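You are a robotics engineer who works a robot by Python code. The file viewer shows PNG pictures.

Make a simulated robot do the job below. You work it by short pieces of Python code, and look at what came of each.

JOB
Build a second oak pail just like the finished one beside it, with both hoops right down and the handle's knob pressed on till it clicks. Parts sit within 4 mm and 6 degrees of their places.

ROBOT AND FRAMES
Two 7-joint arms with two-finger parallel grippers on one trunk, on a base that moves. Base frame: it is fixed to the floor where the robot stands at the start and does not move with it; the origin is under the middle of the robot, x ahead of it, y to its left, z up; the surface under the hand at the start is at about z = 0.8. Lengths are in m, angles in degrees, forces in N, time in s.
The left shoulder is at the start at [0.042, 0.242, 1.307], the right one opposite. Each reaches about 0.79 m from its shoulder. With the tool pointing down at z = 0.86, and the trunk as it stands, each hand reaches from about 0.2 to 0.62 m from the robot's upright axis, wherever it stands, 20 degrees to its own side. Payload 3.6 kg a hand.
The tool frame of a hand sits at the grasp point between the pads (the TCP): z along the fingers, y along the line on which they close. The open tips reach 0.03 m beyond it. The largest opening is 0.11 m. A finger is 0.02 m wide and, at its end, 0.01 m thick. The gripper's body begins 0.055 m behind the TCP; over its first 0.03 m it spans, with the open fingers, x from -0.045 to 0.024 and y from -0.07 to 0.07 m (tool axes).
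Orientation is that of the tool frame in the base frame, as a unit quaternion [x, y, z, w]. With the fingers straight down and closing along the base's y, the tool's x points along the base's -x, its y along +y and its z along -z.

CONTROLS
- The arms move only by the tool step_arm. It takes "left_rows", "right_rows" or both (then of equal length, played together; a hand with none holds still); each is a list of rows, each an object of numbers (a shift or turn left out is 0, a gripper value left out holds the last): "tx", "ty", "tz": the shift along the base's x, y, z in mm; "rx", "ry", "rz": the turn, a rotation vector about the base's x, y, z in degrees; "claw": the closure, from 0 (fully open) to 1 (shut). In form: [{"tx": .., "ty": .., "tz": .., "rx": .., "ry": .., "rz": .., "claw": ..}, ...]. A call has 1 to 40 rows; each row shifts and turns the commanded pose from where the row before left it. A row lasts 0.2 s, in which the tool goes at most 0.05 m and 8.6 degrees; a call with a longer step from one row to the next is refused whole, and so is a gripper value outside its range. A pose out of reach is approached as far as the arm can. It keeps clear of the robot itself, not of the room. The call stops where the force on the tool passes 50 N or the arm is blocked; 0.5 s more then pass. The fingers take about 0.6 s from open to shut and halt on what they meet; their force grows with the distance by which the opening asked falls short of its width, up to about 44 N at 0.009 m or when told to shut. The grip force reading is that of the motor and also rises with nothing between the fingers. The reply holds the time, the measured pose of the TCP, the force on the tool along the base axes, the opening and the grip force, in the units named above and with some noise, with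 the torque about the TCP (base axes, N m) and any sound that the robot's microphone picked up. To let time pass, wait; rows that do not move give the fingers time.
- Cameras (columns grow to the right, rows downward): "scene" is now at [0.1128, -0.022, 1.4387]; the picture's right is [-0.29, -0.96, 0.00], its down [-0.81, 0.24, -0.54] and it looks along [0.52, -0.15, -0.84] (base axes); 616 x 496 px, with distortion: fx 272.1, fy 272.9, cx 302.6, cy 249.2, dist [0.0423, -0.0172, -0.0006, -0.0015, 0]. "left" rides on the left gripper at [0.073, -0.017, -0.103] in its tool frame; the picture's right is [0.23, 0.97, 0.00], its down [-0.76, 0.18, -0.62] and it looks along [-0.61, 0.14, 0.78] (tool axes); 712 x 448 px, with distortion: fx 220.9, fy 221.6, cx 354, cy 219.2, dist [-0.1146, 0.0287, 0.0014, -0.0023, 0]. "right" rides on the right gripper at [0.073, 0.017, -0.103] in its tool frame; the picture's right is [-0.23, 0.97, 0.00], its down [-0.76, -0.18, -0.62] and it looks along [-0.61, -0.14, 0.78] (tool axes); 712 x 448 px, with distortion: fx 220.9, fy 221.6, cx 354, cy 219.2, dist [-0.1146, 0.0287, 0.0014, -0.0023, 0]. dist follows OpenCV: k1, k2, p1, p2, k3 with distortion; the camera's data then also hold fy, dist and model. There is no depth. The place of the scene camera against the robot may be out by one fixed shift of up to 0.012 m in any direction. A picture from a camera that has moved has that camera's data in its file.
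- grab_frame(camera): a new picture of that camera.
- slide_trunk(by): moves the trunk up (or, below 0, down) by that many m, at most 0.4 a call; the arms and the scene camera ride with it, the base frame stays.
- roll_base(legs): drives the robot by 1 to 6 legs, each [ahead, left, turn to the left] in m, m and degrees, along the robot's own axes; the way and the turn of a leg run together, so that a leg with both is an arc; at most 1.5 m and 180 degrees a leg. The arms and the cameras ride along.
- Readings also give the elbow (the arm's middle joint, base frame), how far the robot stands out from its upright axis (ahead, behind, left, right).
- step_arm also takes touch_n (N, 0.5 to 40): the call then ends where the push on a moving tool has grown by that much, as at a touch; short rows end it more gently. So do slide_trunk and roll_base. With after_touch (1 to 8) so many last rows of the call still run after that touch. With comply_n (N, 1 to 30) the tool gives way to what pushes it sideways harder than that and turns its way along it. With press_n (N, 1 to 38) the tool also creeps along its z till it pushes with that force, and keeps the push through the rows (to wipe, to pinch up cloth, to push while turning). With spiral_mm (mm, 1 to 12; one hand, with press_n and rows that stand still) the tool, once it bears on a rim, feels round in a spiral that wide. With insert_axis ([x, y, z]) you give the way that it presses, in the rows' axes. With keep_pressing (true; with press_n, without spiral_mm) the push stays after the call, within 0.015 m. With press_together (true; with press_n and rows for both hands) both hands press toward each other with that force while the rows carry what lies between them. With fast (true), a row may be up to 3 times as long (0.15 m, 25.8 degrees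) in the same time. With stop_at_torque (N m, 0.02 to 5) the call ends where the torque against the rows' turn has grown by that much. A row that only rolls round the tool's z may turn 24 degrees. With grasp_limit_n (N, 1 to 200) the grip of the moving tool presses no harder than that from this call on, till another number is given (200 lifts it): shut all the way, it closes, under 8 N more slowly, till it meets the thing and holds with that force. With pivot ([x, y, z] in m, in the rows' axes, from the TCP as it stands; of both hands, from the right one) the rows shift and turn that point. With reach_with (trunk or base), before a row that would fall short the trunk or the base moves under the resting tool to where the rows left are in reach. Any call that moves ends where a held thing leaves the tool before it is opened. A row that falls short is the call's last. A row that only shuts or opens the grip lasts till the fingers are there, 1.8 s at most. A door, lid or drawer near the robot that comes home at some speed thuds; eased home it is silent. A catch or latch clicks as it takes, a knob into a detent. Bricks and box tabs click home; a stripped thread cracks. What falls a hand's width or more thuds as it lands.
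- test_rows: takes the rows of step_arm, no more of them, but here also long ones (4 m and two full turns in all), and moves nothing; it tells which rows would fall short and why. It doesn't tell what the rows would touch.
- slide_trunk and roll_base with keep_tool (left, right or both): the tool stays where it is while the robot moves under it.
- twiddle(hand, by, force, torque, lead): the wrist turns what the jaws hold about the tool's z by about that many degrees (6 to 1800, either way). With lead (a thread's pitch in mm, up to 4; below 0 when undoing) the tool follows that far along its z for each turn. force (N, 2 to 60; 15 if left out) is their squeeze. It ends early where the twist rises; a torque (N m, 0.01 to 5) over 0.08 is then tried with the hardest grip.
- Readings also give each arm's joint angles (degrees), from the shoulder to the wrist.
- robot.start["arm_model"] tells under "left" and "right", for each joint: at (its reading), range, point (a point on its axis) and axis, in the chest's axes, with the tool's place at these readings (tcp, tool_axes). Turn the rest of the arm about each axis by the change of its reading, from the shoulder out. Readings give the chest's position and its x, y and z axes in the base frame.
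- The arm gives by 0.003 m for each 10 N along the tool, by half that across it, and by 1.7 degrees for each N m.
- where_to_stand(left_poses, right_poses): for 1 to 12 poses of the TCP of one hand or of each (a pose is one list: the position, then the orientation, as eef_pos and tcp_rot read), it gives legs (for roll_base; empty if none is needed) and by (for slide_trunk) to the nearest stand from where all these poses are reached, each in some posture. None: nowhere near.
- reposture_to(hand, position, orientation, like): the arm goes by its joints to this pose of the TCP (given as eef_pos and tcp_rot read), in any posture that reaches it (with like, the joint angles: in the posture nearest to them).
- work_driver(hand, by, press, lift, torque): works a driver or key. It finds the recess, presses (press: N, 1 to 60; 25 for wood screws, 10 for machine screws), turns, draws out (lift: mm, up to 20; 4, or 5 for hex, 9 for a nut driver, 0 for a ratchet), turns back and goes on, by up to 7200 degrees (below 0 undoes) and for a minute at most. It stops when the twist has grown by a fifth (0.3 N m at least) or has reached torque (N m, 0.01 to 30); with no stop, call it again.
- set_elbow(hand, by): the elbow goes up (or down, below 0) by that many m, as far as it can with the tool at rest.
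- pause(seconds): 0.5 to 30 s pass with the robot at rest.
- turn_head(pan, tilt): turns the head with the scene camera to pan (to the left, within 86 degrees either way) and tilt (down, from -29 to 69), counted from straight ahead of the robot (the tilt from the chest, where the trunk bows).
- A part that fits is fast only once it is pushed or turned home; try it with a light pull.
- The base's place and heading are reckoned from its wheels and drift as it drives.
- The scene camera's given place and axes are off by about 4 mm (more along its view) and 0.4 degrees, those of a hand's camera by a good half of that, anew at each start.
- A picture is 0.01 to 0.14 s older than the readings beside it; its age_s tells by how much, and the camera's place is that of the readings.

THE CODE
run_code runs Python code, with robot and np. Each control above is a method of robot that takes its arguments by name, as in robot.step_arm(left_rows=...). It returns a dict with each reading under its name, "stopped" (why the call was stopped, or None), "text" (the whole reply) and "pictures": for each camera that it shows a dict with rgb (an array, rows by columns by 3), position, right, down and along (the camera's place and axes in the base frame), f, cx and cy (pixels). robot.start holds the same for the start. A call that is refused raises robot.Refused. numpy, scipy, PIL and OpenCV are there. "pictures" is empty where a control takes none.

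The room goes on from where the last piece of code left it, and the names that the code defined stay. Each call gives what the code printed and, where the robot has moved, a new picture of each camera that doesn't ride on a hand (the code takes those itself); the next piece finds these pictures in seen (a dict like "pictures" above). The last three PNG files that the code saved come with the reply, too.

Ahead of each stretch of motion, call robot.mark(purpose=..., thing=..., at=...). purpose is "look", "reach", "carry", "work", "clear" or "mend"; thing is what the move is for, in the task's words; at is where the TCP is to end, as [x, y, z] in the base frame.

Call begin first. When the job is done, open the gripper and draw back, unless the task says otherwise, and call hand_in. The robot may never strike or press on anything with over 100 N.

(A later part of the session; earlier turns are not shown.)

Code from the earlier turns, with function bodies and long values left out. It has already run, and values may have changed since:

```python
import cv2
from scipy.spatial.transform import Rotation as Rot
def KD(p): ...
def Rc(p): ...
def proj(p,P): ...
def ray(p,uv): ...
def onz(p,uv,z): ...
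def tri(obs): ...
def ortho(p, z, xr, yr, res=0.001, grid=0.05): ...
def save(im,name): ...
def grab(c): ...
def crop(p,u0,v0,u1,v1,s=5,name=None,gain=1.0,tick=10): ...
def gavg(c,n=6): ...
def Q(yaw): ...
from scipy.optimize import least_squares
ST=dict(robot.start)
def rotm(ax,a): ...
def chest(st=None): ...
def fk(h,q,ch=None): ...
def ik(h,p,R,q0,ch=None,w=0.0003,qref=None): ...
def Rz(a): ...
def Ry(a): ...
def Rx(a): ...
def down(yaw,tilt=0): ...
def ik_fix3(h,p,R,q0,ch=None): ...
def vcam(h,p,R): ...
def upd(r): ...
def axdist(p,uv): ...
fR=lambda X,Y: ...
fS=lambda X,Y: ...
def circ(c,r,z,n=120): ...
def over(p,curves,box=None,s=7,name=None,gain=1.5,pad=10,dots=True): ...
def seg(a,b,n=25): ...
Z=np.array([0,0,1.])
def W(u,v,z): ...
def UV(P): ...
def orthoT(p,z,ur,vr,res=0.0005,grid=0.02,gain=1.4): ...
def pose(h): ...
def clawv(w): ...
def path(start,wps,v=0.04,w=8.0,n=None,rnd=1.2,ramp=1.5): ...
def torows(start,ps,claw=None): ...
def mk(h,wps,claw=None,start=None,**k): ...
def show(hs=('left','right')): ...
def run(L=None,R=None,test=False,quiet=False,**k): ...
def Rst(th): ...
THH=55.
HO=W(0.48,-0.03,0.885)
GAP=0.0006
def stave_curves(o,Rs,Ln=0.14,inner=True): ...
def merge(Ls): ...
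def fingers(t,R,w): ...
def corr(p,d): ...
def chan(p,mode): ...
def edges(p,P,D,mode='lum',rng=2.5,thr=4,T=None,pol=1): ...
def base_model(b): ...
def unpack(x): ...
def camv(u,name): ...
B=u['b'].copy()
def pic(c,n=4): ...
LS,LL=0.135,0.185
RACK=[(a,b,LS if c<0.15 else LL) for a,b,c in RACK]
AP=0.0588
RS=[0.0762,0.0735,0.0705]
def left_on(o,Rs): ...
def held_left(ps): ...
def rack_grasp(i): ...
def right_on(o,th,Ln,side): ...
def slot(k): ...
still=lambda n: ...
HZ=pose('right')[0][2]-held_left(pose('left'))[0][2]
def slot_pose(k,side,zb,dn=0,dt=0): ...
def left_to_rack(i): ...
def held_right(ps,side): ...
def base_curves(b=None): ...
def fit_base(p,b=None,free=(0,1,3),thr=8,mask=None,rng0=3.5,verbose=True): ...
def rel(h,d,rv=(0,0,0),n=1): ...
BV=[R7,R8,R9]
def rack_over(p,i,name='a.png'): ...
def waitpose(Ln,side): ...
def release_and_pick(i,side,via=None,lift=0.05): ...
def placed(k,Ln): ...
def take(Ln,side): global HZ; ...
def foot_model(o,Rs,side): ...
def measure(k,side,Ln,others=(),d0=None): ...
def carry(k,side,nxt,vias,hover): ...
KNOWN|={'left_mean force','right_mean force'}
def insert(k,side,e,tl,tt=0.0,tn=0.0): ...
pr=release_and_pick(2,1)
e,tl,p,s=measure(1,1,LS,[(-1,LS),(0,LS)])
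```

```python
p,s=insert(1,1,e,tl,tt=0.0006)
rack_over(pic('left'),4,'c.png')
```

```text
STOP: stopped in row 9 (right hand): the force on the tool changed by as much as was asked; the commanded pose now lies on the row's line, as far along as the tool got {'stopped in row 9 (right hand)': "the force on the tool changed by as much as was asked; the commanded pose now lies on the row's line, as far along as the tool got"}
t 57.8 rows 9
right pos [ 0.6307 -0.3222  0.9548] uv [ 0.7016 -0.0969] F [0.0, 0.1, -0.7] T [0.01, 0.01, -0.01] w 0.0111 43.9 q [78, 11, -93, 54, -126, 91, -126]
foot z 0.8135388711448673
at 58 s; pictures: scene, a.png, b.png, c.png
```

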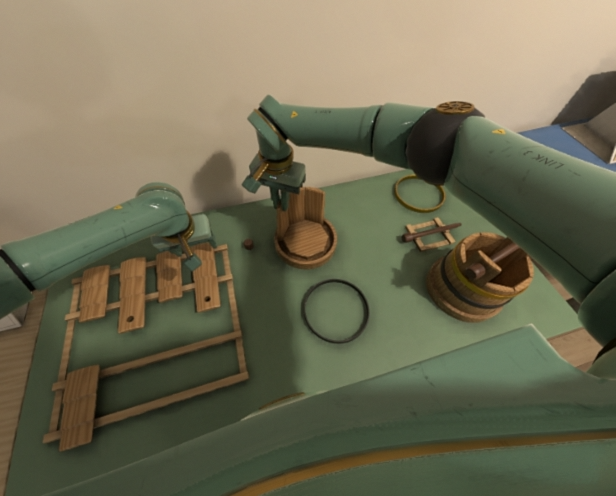

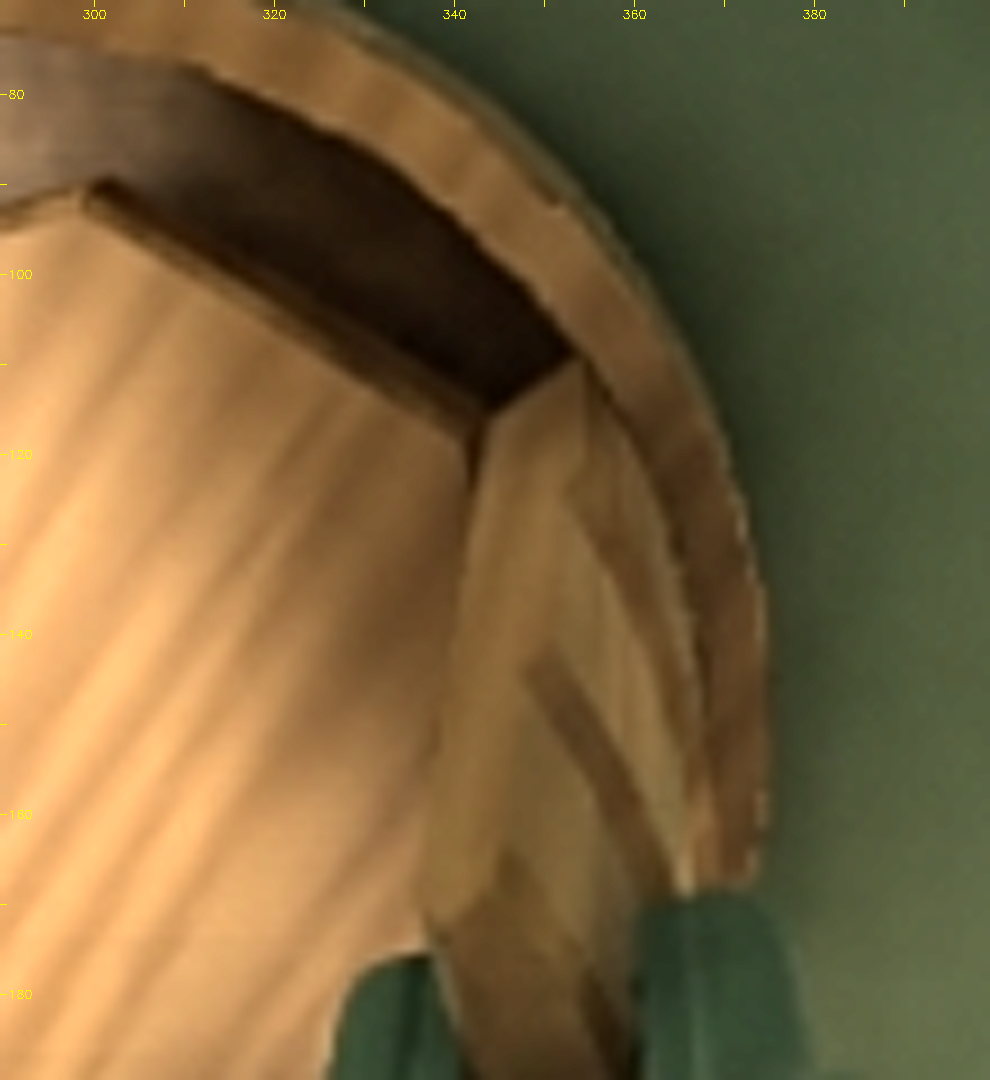

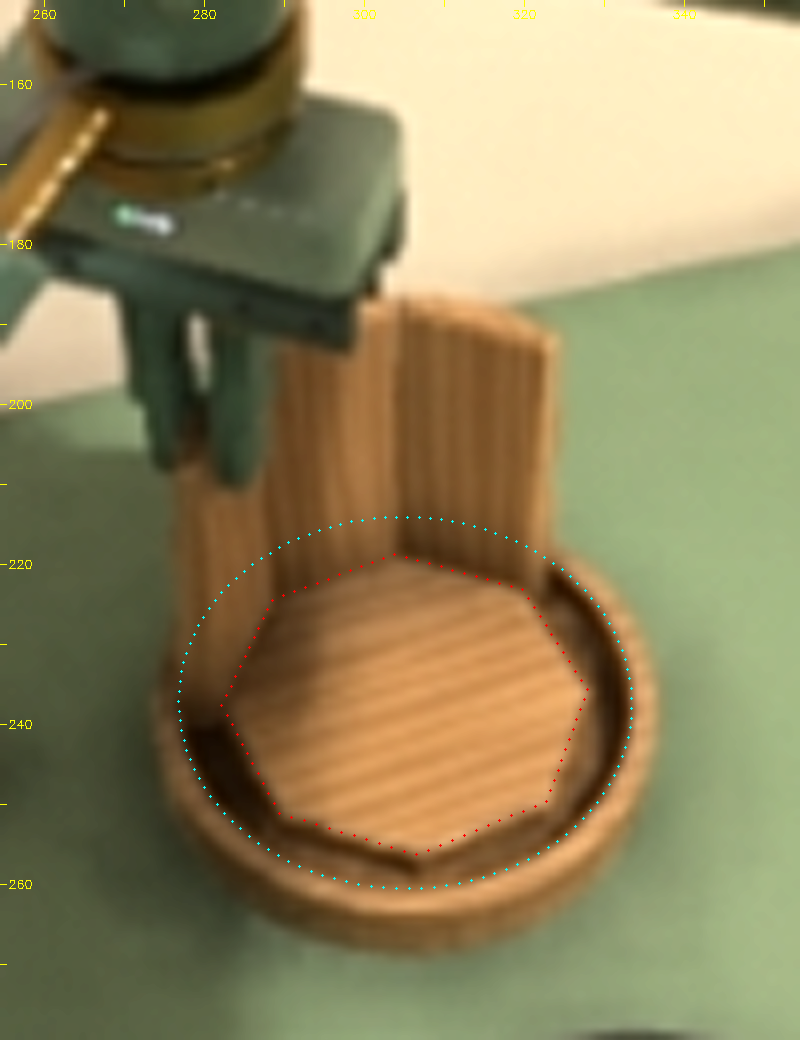

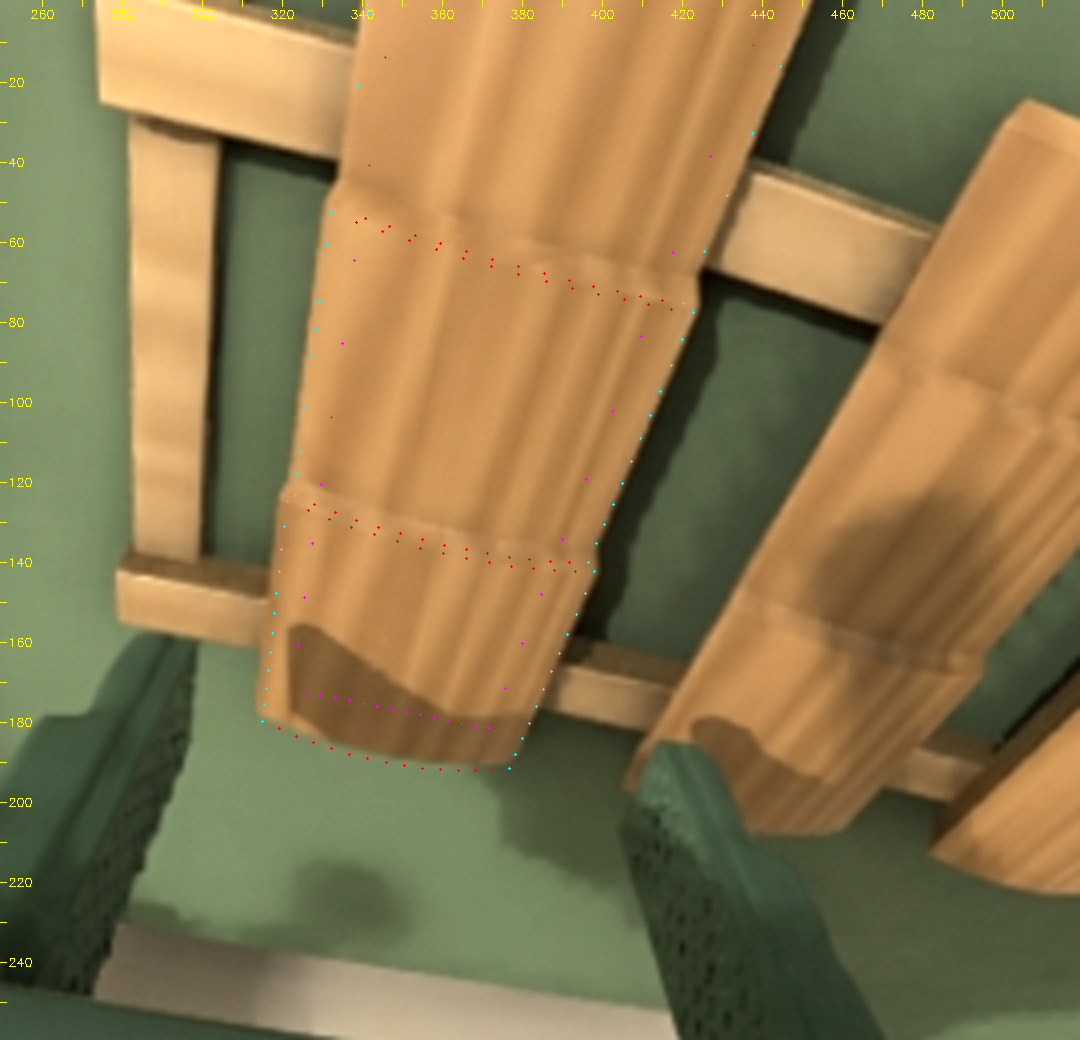

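```python
from scipy.spatial import cKDTree
RACK=RACK[:4]+[(0.721,b_,c_) for a_,b_,c_ in RACK[4:]]
def boxpts(x,y,z,s=0.005):
    g=[np.linspace(a,b,max(2,int(np.ceil((b-a)/s))+1)) for a,b in (x,y,z)]; P=np.stack(np.meshgrid(*g,indexing='ij'),-1).reshape(-1,3)
    m=np.zeros(len(P),bool)
    for k,(a,b) in enumerate((x,y,z)): m|=np.isclose(P[:,k],a)|np.isclose(P[:,k],b)
    return P[m]
def handpts(h,w,fing=True):
    cy=0.017 if h=='right' else -0.017
    P=[boxpts((-.045,.024),(-.07,.07),(.055*-1-0.03,-.055),.008),boxpts((-.045,.04),(-.065,.065),(-.12,-.085),.01),boxpts((-.05,.05),(-.05,.05),(-.23,-.12),.015),boxpts((.05,.105),(cy-.025,cy+.025),(-.135,-.085),.008)]
    if fing:
        for s in (-1,1):
            a=w/2+.001; P+=[boxpts((-.01,.01),sorted((s*a,s*(a+.01))),(.005,.03),.003),boxpts((-.011,.011),sorted((s*a,s*(a+.016))),(-.055,.005),.004)]
    return np.vstack(P)
def tf(P,ps): return ps[0]+P@ps[1].T
def mind(A,B_): return cKDTree(B_).query(A)[0].min()
def sim_pick(i,side,via=None,lift=0.05,done=()):
    g=rack_grasp(i); Ln=RACK[i][2]; t,R=pose('right'); lh=left_on(HO,Rst(THH))
    Lp=path(g,[(g[0]+0.045*Z,g[1],0.02),lh]); wp=(via or [])+[waitpose(Ln,side)]; s0=(t+lift*Z,R); Rp=path(s0,wp)
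    if len(Rp)<len(Lp): Rp=path(s0,wp,n=len(Lp))
    PL=np.vstack([np.vstack(placed(*x)) for x in done]); out=[]
    for j in range(len(Rp)):
        l=Lp[min(j,len(Lp)-1)]; S=np.vstack(stave_curves(*held_left(l),Ln)); HL=tf(handpts('left',.057),l); HR=tf(handpts('right',.04),Rp[j])
        out.append((mind(S,HR),mind(HL,HR),mind(np.vstack([S,HL]),PL),mind(HR,PL),S[:,2].min()))
    print(np.round(np.array(out).T*1000).astype(int))
DONE=[(-1,LS),(0,LS),(1,LS)]
sim_pick(4,1,done=DONE)
```

```text
[[219 208 197 187 176 162 149 134 118 101  83  65  49  36  29  28  29  30]
 [ 79  75  71  68  67  74  78  72  70  63  50  41  39  42  46  53  59  61]
 [135 135 136 133 130 128 126 126 126 126 127 129 132 137 141 147 153 155]
 [ 31  36  43  51  61  74  87 102 117 132 147 163 179 195 210 226 241 246]
 [818 836 852 854 852 850 849 848 849 850 852 855 859 864 869 876 883 885]]
at 58 s; pictures: none, as the robot has not moved
```

```python
pr=release_and_pick(4,1); crop(pr,200,30,420,250,4,'c.png',1.6)
take(LL,1)
carry(-2,1,3,[slot_pose(-2,1,0.858,0,-0.04)],(0.838,0.0005,-0.004))
e,tl,p,s=measure(-2,1,LL,DONE)
```

```text
t 60.2 rows 7
left pos [ 0.6771 -0.1007  0.839 ] uv [0.6726 0.1276] F [0.6, -0.5, 0.8] T [-0.06, -0.06, 0.01] w 0.057 43.9 q [60, 19, -88, 65, 70, -70, 75]
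right pos [ 0.6312 -0.3211  1.0063] uv [ 0.7017 -0.0957] F [0.3, 0.1, 0.6] T [0.03, -0.01, 0.0] w 0.0398 0.0 q [83, 14, -93, 60, -125, 96, -126]
t 64.4 rows 18
left pos [ 0.4587 -0.1643  0.9331] uv [ 0.4872 -0.0043] F [0.6, 0.3, -1.3] T [-0.01, -0.01, 0.0] w 0.057 43.5 q [36, 29, -67, 83, 141, -64, 101]
right pos [ 0.445  -0.1822  1.1263] uv [ 0.4802 -0.0257] F [0.7, 0.4, -0.6] T [0.0, -0.03, 0.01] w 0.0398 0.0 q [94, 19, -88, 116, -125, 112, -103]
t 66.3 rows 7
right pos [ 0.4455 -0.182   1.0737] uv [ 0.4806 -0.0254] F [0.1, 0.3, 0.0] T [-0.05, 0.02, -0.03] w 0.0112 43.8 q [88, 19, -93, 116, -130, 106, -100]
HZ 0.1891298083758709
t 72.4 rows 27
left pos [0.5271 0.2221 0.8899] uv [0.4247 0.3831] F [0.6, 0.0, 0.3] T [-0.01, 0.01, 0.06] w 0.074 0.0 q [28, 82, -73, 123, 52, -55, 75]
right pos [ 0.5608 -0.4224  1.0295] uv [ 0.6685 -0.2145] F [-0.3, 0.1, 0.0] T [0.02, 0.04, -0.01] w 0.0112 44.1 q [72, 34, -72, 81, -145, 113, -3]
base fit [ 0.58   -0.3615  0.8285 -8.6514  0.0581  0.0773  0.0032] 35 0.2
inhand [ 0.299  -0.8401  0.    ] 13 foot err n,t (mm), z [ -0.9726  -8.2097 839.9297] tilt [ 0.1428 -0.1057  0.1607] [ 0.1142 -0.0097  0.0585]
at 72 s; pictures: scene, c.png, a.png, b.png
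```

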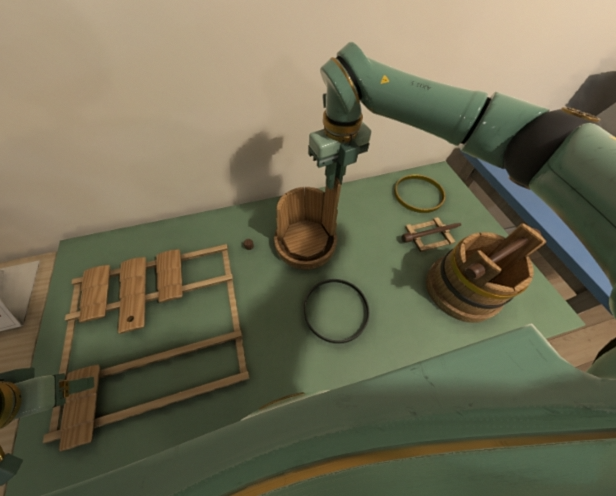

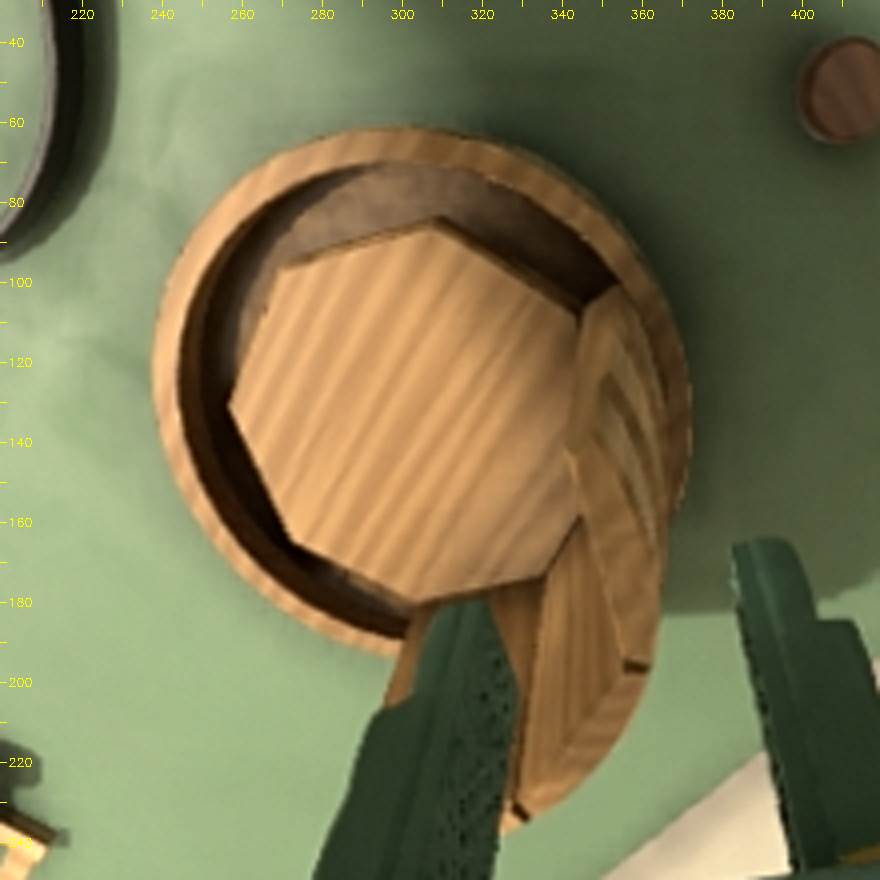

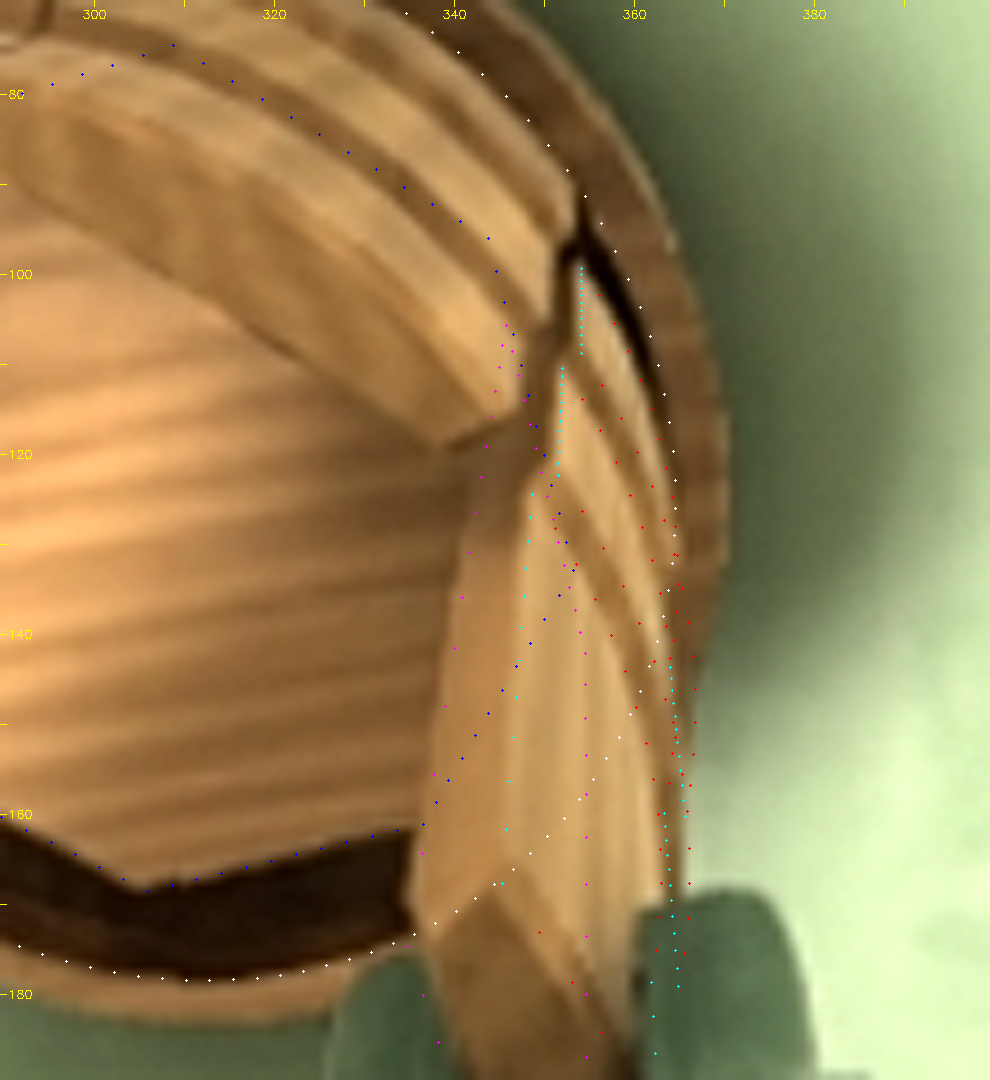

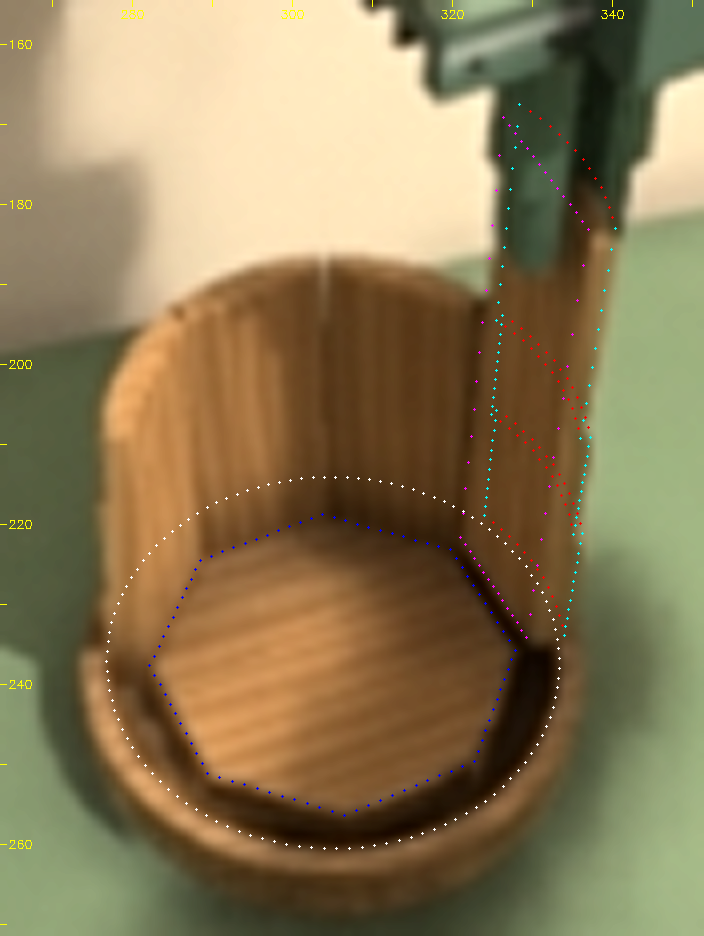

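```python
o,Rs=held_right(p['cpose'],1); oo=o+Rs@np.array([0.0003,-0.0008,0])
bb=np.array([0.5800,-0.3615,0.8145])
nb=stave_curves(bb+Rz(-54.9)[:,0]*0.0592,Rz(-54.9),LS)
crop(p,325,80,375,135,18,'a.png',2.0,tick=5)
over(p,[np.vstack(stave_curves(oo,Rs,LL)[:2]),np.vstack(nb)],box=(325,80,375,135),s=18,name='b.png',gain=2.0)
b_=B.copy(); b_[:4]=[0.58,-0.3615,0.8285,-9.9]
over(p,base_curves(b_),s=8,name='c.png',gain=1.6,pad=20)
```

```text
at 72 s; pictures: a.png, b.png, c.png
```

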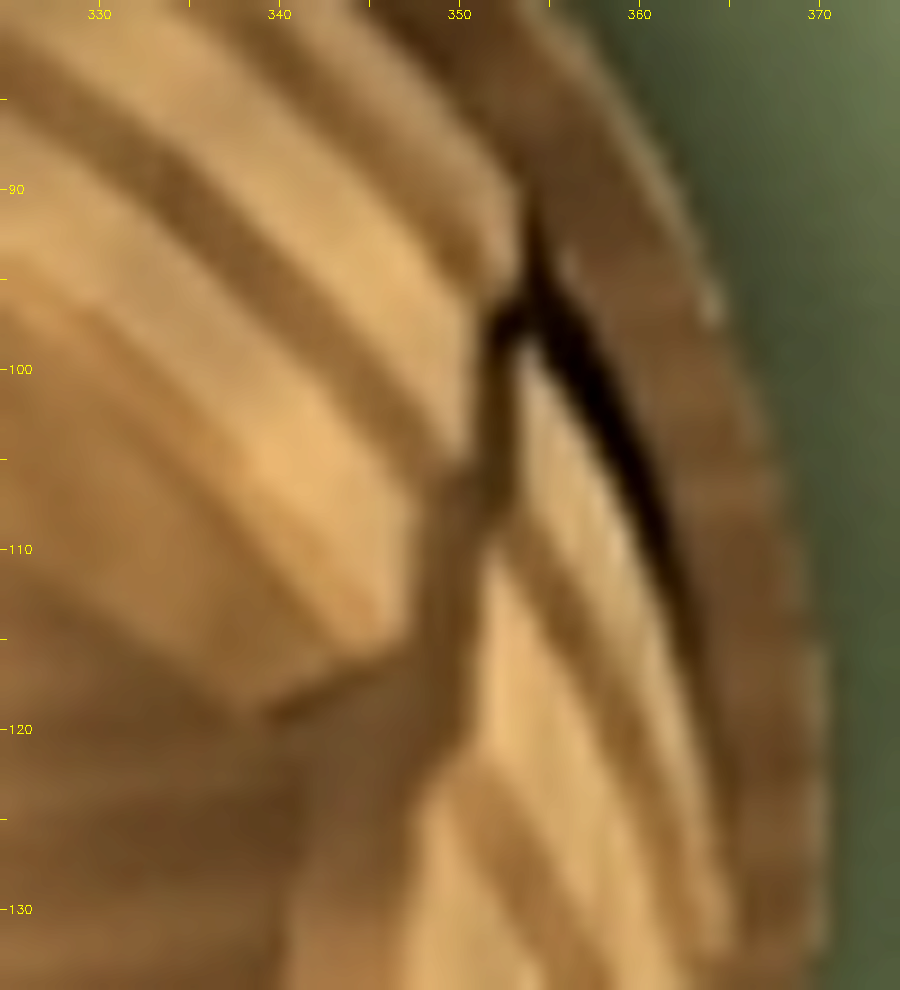

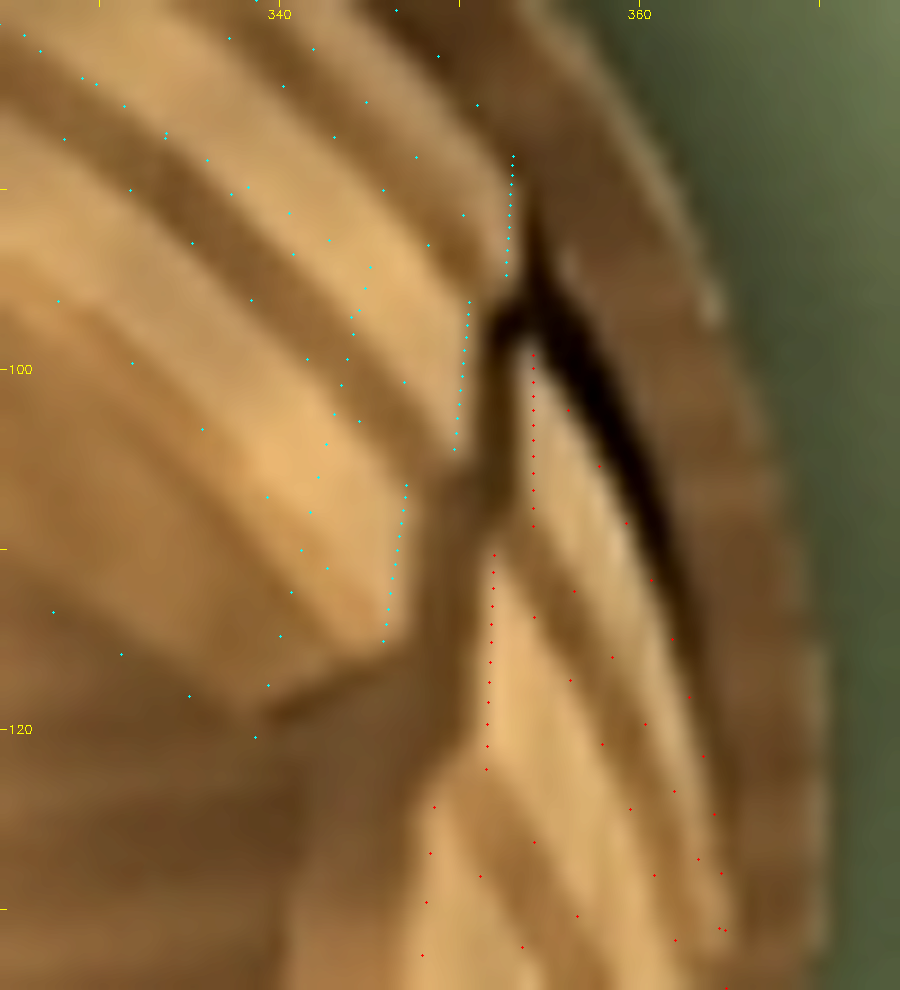

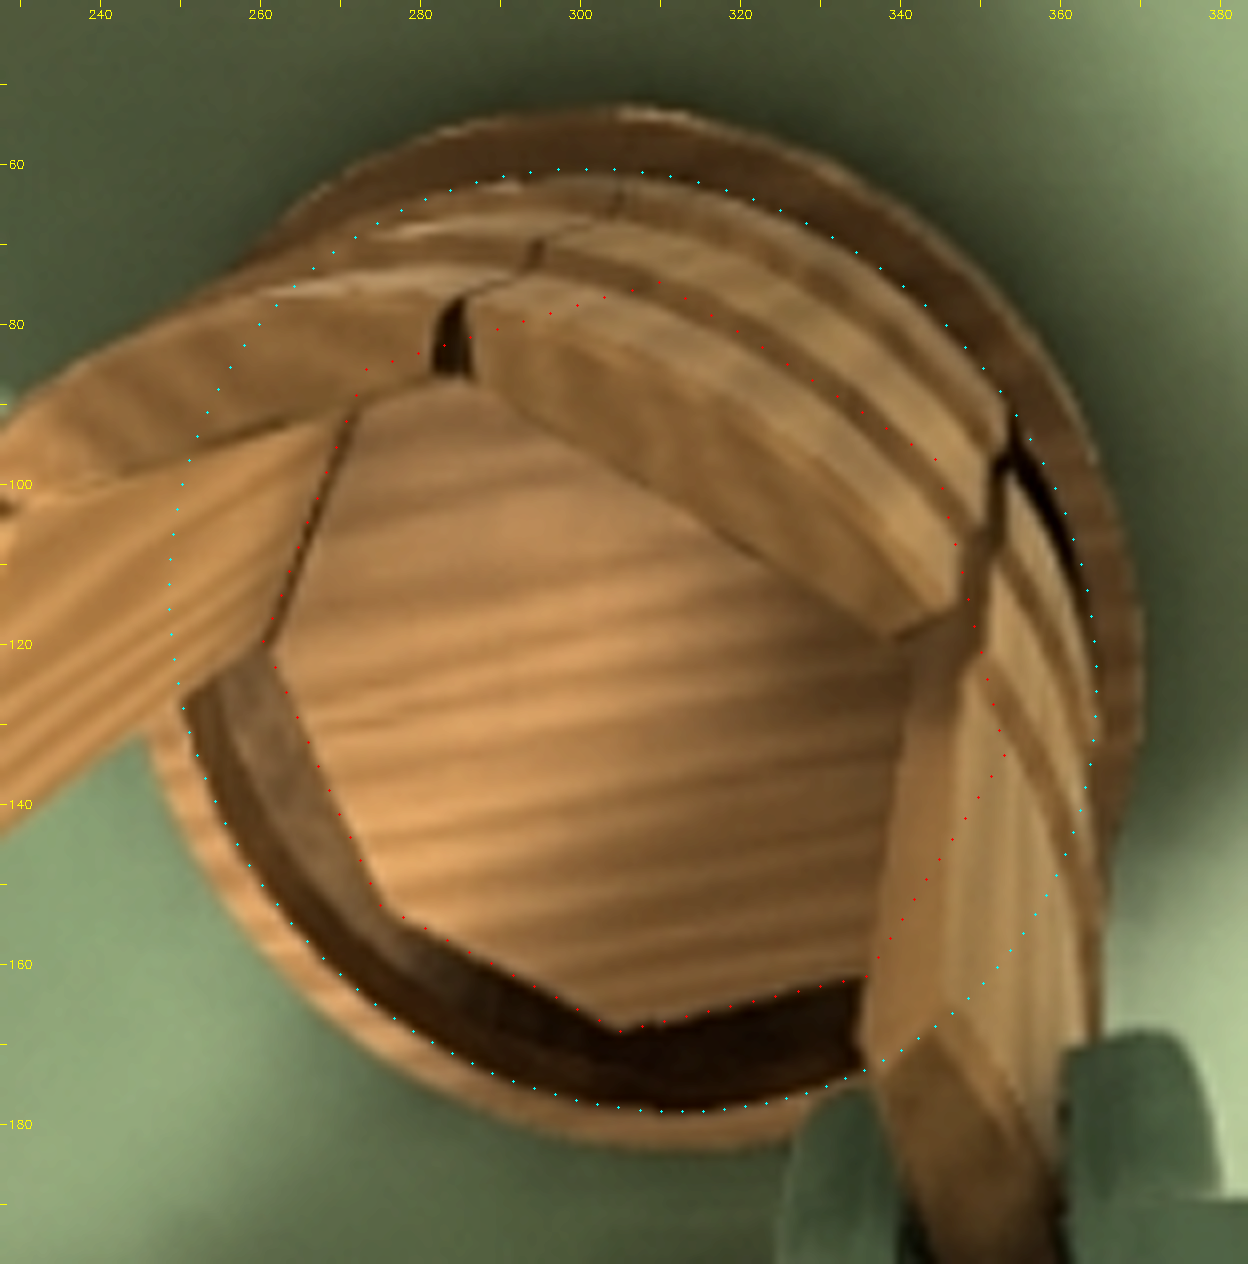

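```python
p,s=insert(-2,1,e,tl,tt=-0.0012,tn=0.0003)
rack_over(pic('left'),3,'c.png')
```

```text
STOP: stopped in row 9 (right hand): the force on the tool changed by as much as was asked; the commanded pose now lies on the row's line, as far along as the tool got {'stopped in row 9 (right hand)': "the force on the tool changed by as much as was asked; the commanded pose now lies on the row's line, as far along as the tool got"}
t 74.7 rows 9
right pos [ 0.568  -0.4239  1.0039] uv [ 0.6758 -0.2135] F [0.1, 0.6, 0.9] T [0.04, 0.01, -0.02] w 0.0112 44.2 q [71, 33, -74, 77, -143, 108, -2]
foot z 0.8147701916241291
at 75 s; pictures: scene, a.png, b.png, c.png
```

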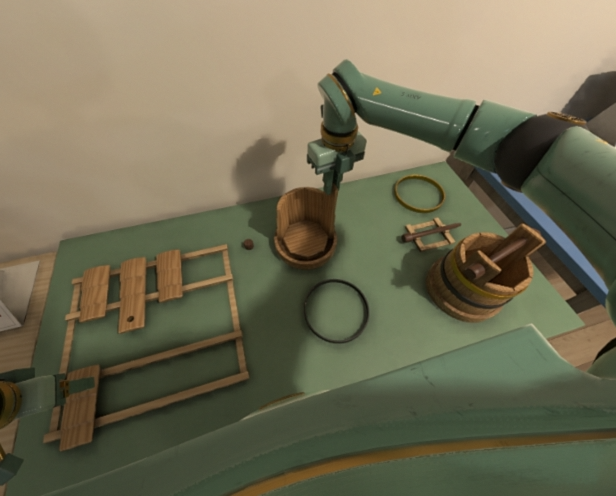

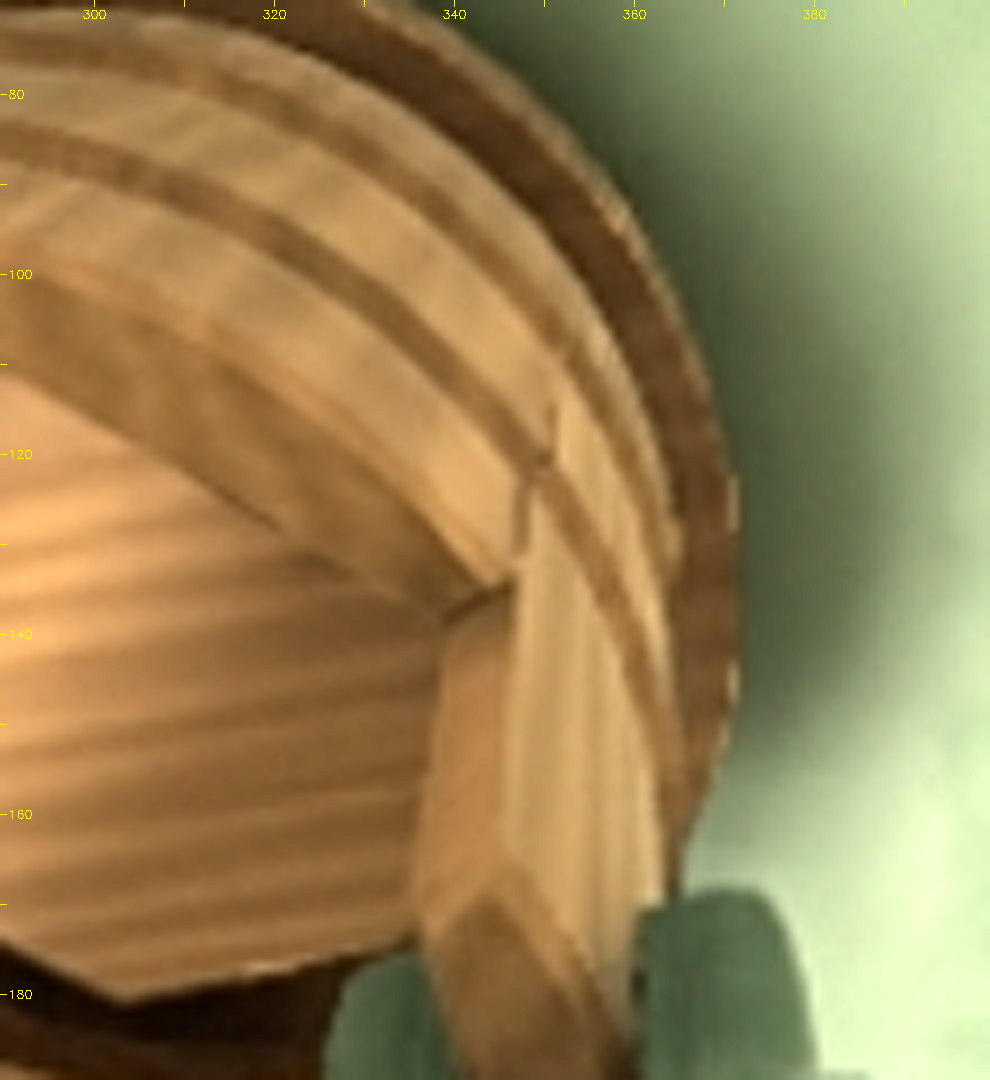

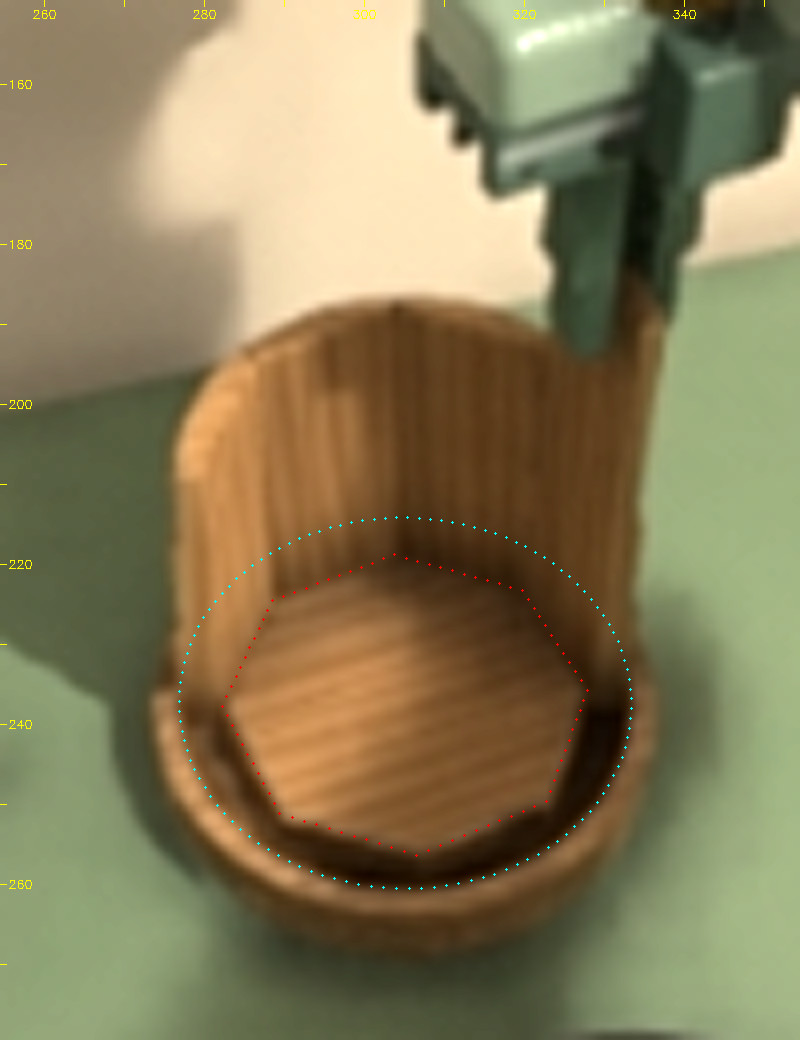

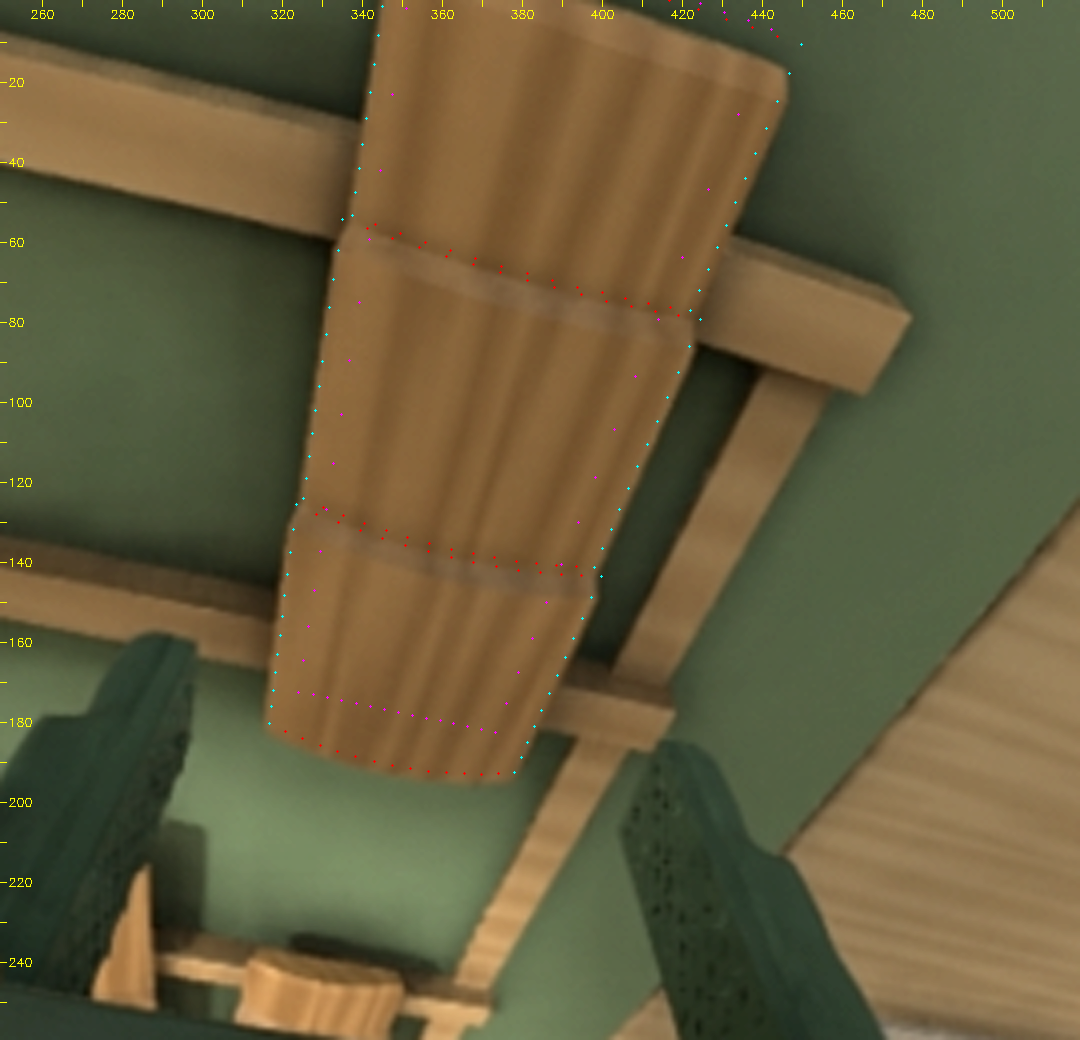

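```python
DONE.append((-2,LL))
RACK[3]=(0.4765,0.3815,LS)
sim_pick(3,-1,done=DONE)
pr=release_and_pick(3,-1); crop(pr,200,30,420,250,4,'c.png',1.6)
take(LS,-1)
def sim_carry(k,side,Ln,vias,hover):
    Rp=path(pose('right'),list(vias)+[slot_pose(k,side,*hover)+(0.015,)]); PL=np.vstack([np.vstack(placed(*x)) for x in DONE])
    out=[(mind(np.vstack(stave_curves(*held_right(r_,side),Ln)),PL),mind(tf(handpts('right',.011),r_),PL)) for r_ in Rp]
    print(np.round(np.array(out).T*1000).astype(int)); return np.min(out)
a=(5,-1,LS,[slot_pose(5,-1,0.858,0.015,-0.025)],(0.838,0.0005,-0.004))
assert sim_carry(*a)>0.003
carry(5,-1,5,a[3],a[4])
e,tl,p,s=measure(5,-1,LS,DONE)
```

```text
[[590 570 546 514 479 441 401 357 311 267 225 183 139  96  57  30  28  30]
 [515 497 474 440 406 373 336 299 264 231 193 155 121  96  82  63  48  43]
 [449 450 446 427 404 381 359 338 317 297 277 256 236 216 197 177 161 155]
 [ 27  26  27  29  37  49  64  79  95 111 128 145 161 178 190 202 212 215]
 [818 836 852 854 852 850 849 848 849 850 852 855 859 864 869 876 883 885]]
t 76.7 rows 7
left pos [0.5302 0.2186 0.8398] uv [0.4288 0.3808] F [1.5, -1.0, -0.2] T [0.01, 0.02, -0.01] w 0.0568 44.0 q [25, 75, -74, 114, 46, -52, 75]
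right pos [ 0.568  -0.4261  1.0565] uv [ 0.6765 -0.2156] F [-0.2, -0.6, -0.5] T [-0.01, -0.01, 0.01] w 0.04 0.0 q [77, 35, -75, 80, -141, 113, -3]
t 80.7 rows 18
left pos [ 0.4601 -0.1658  0.9329] uv [ 0.489  -0.0053] F [-0.3, 0.2, 0.1] T [0.01, 0.01, 0.02] w 0.0568 43.8 q [35, 28, -65, 82, 140, -65, 102]
right pos [ 0.4465 -0.1812  1.0756] uv [ 0.4813 -0.0243] F [-0.7, -0.6, -0.3] T [-0.02, 0.0, 0.01] w 0.04 0.0 q [78, 18, -82, 115, -145, 122, 69]
t 82.6 rows 7
right pos [ 0.4487 -0.1848  1.0241] uv [ 0.4845 -0.027 ] F [0.1, 0.6, 0.1] T [0.1, -0.05, -0.06] w 0.0109 43.8 q [74, 19, -88, 113, -146, 113, 72]
HZ 0.13965164981340983
[[172 167 161 155 149 143 138 133 129 125 123 120 111  99  88  77  67  57  47  39  30  19   9   5]
 [174 172 172 163 151 141 133 126 117 107  95  85  77  71  67  66  64  60  53  46  39  30  21  18]]
t 88.7 rows 27
left pos [ 0.7049 -0.0202  0.8904] uv [0.6723 0.2127] F [-0.1, -1.1, 0.1] T [0.01, 0.03, -0.01] w 0.0738 0.0 q [58, 33, -77, 78, 73, -78, 70]
right pos [ 0.5191 -0.3944  0.9762] uv [ 0.6199 -0.2017] F [-0.6, -0.1, -0.3] T [0.01, 0.01, 0.01] w 0.0109 43.8 q [92, 36, -114, 92, -114, 77, -109]
base fit [ 0.5774 -0.3611  0.8285 -9.6612  0.0581  0.0773  0.0032] 34 0.15
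inhand [0.9743 0.8649 0.    ] 5 foot err n,t (mm), z [  2.4058  -4.2699 836.793 ] tilt [ 0.2568 -0.2498  0.0187] [ 0.1509 -0.2071  0.1863]
at 89 s; pictures: scene, c.png, a.png, b.png
```

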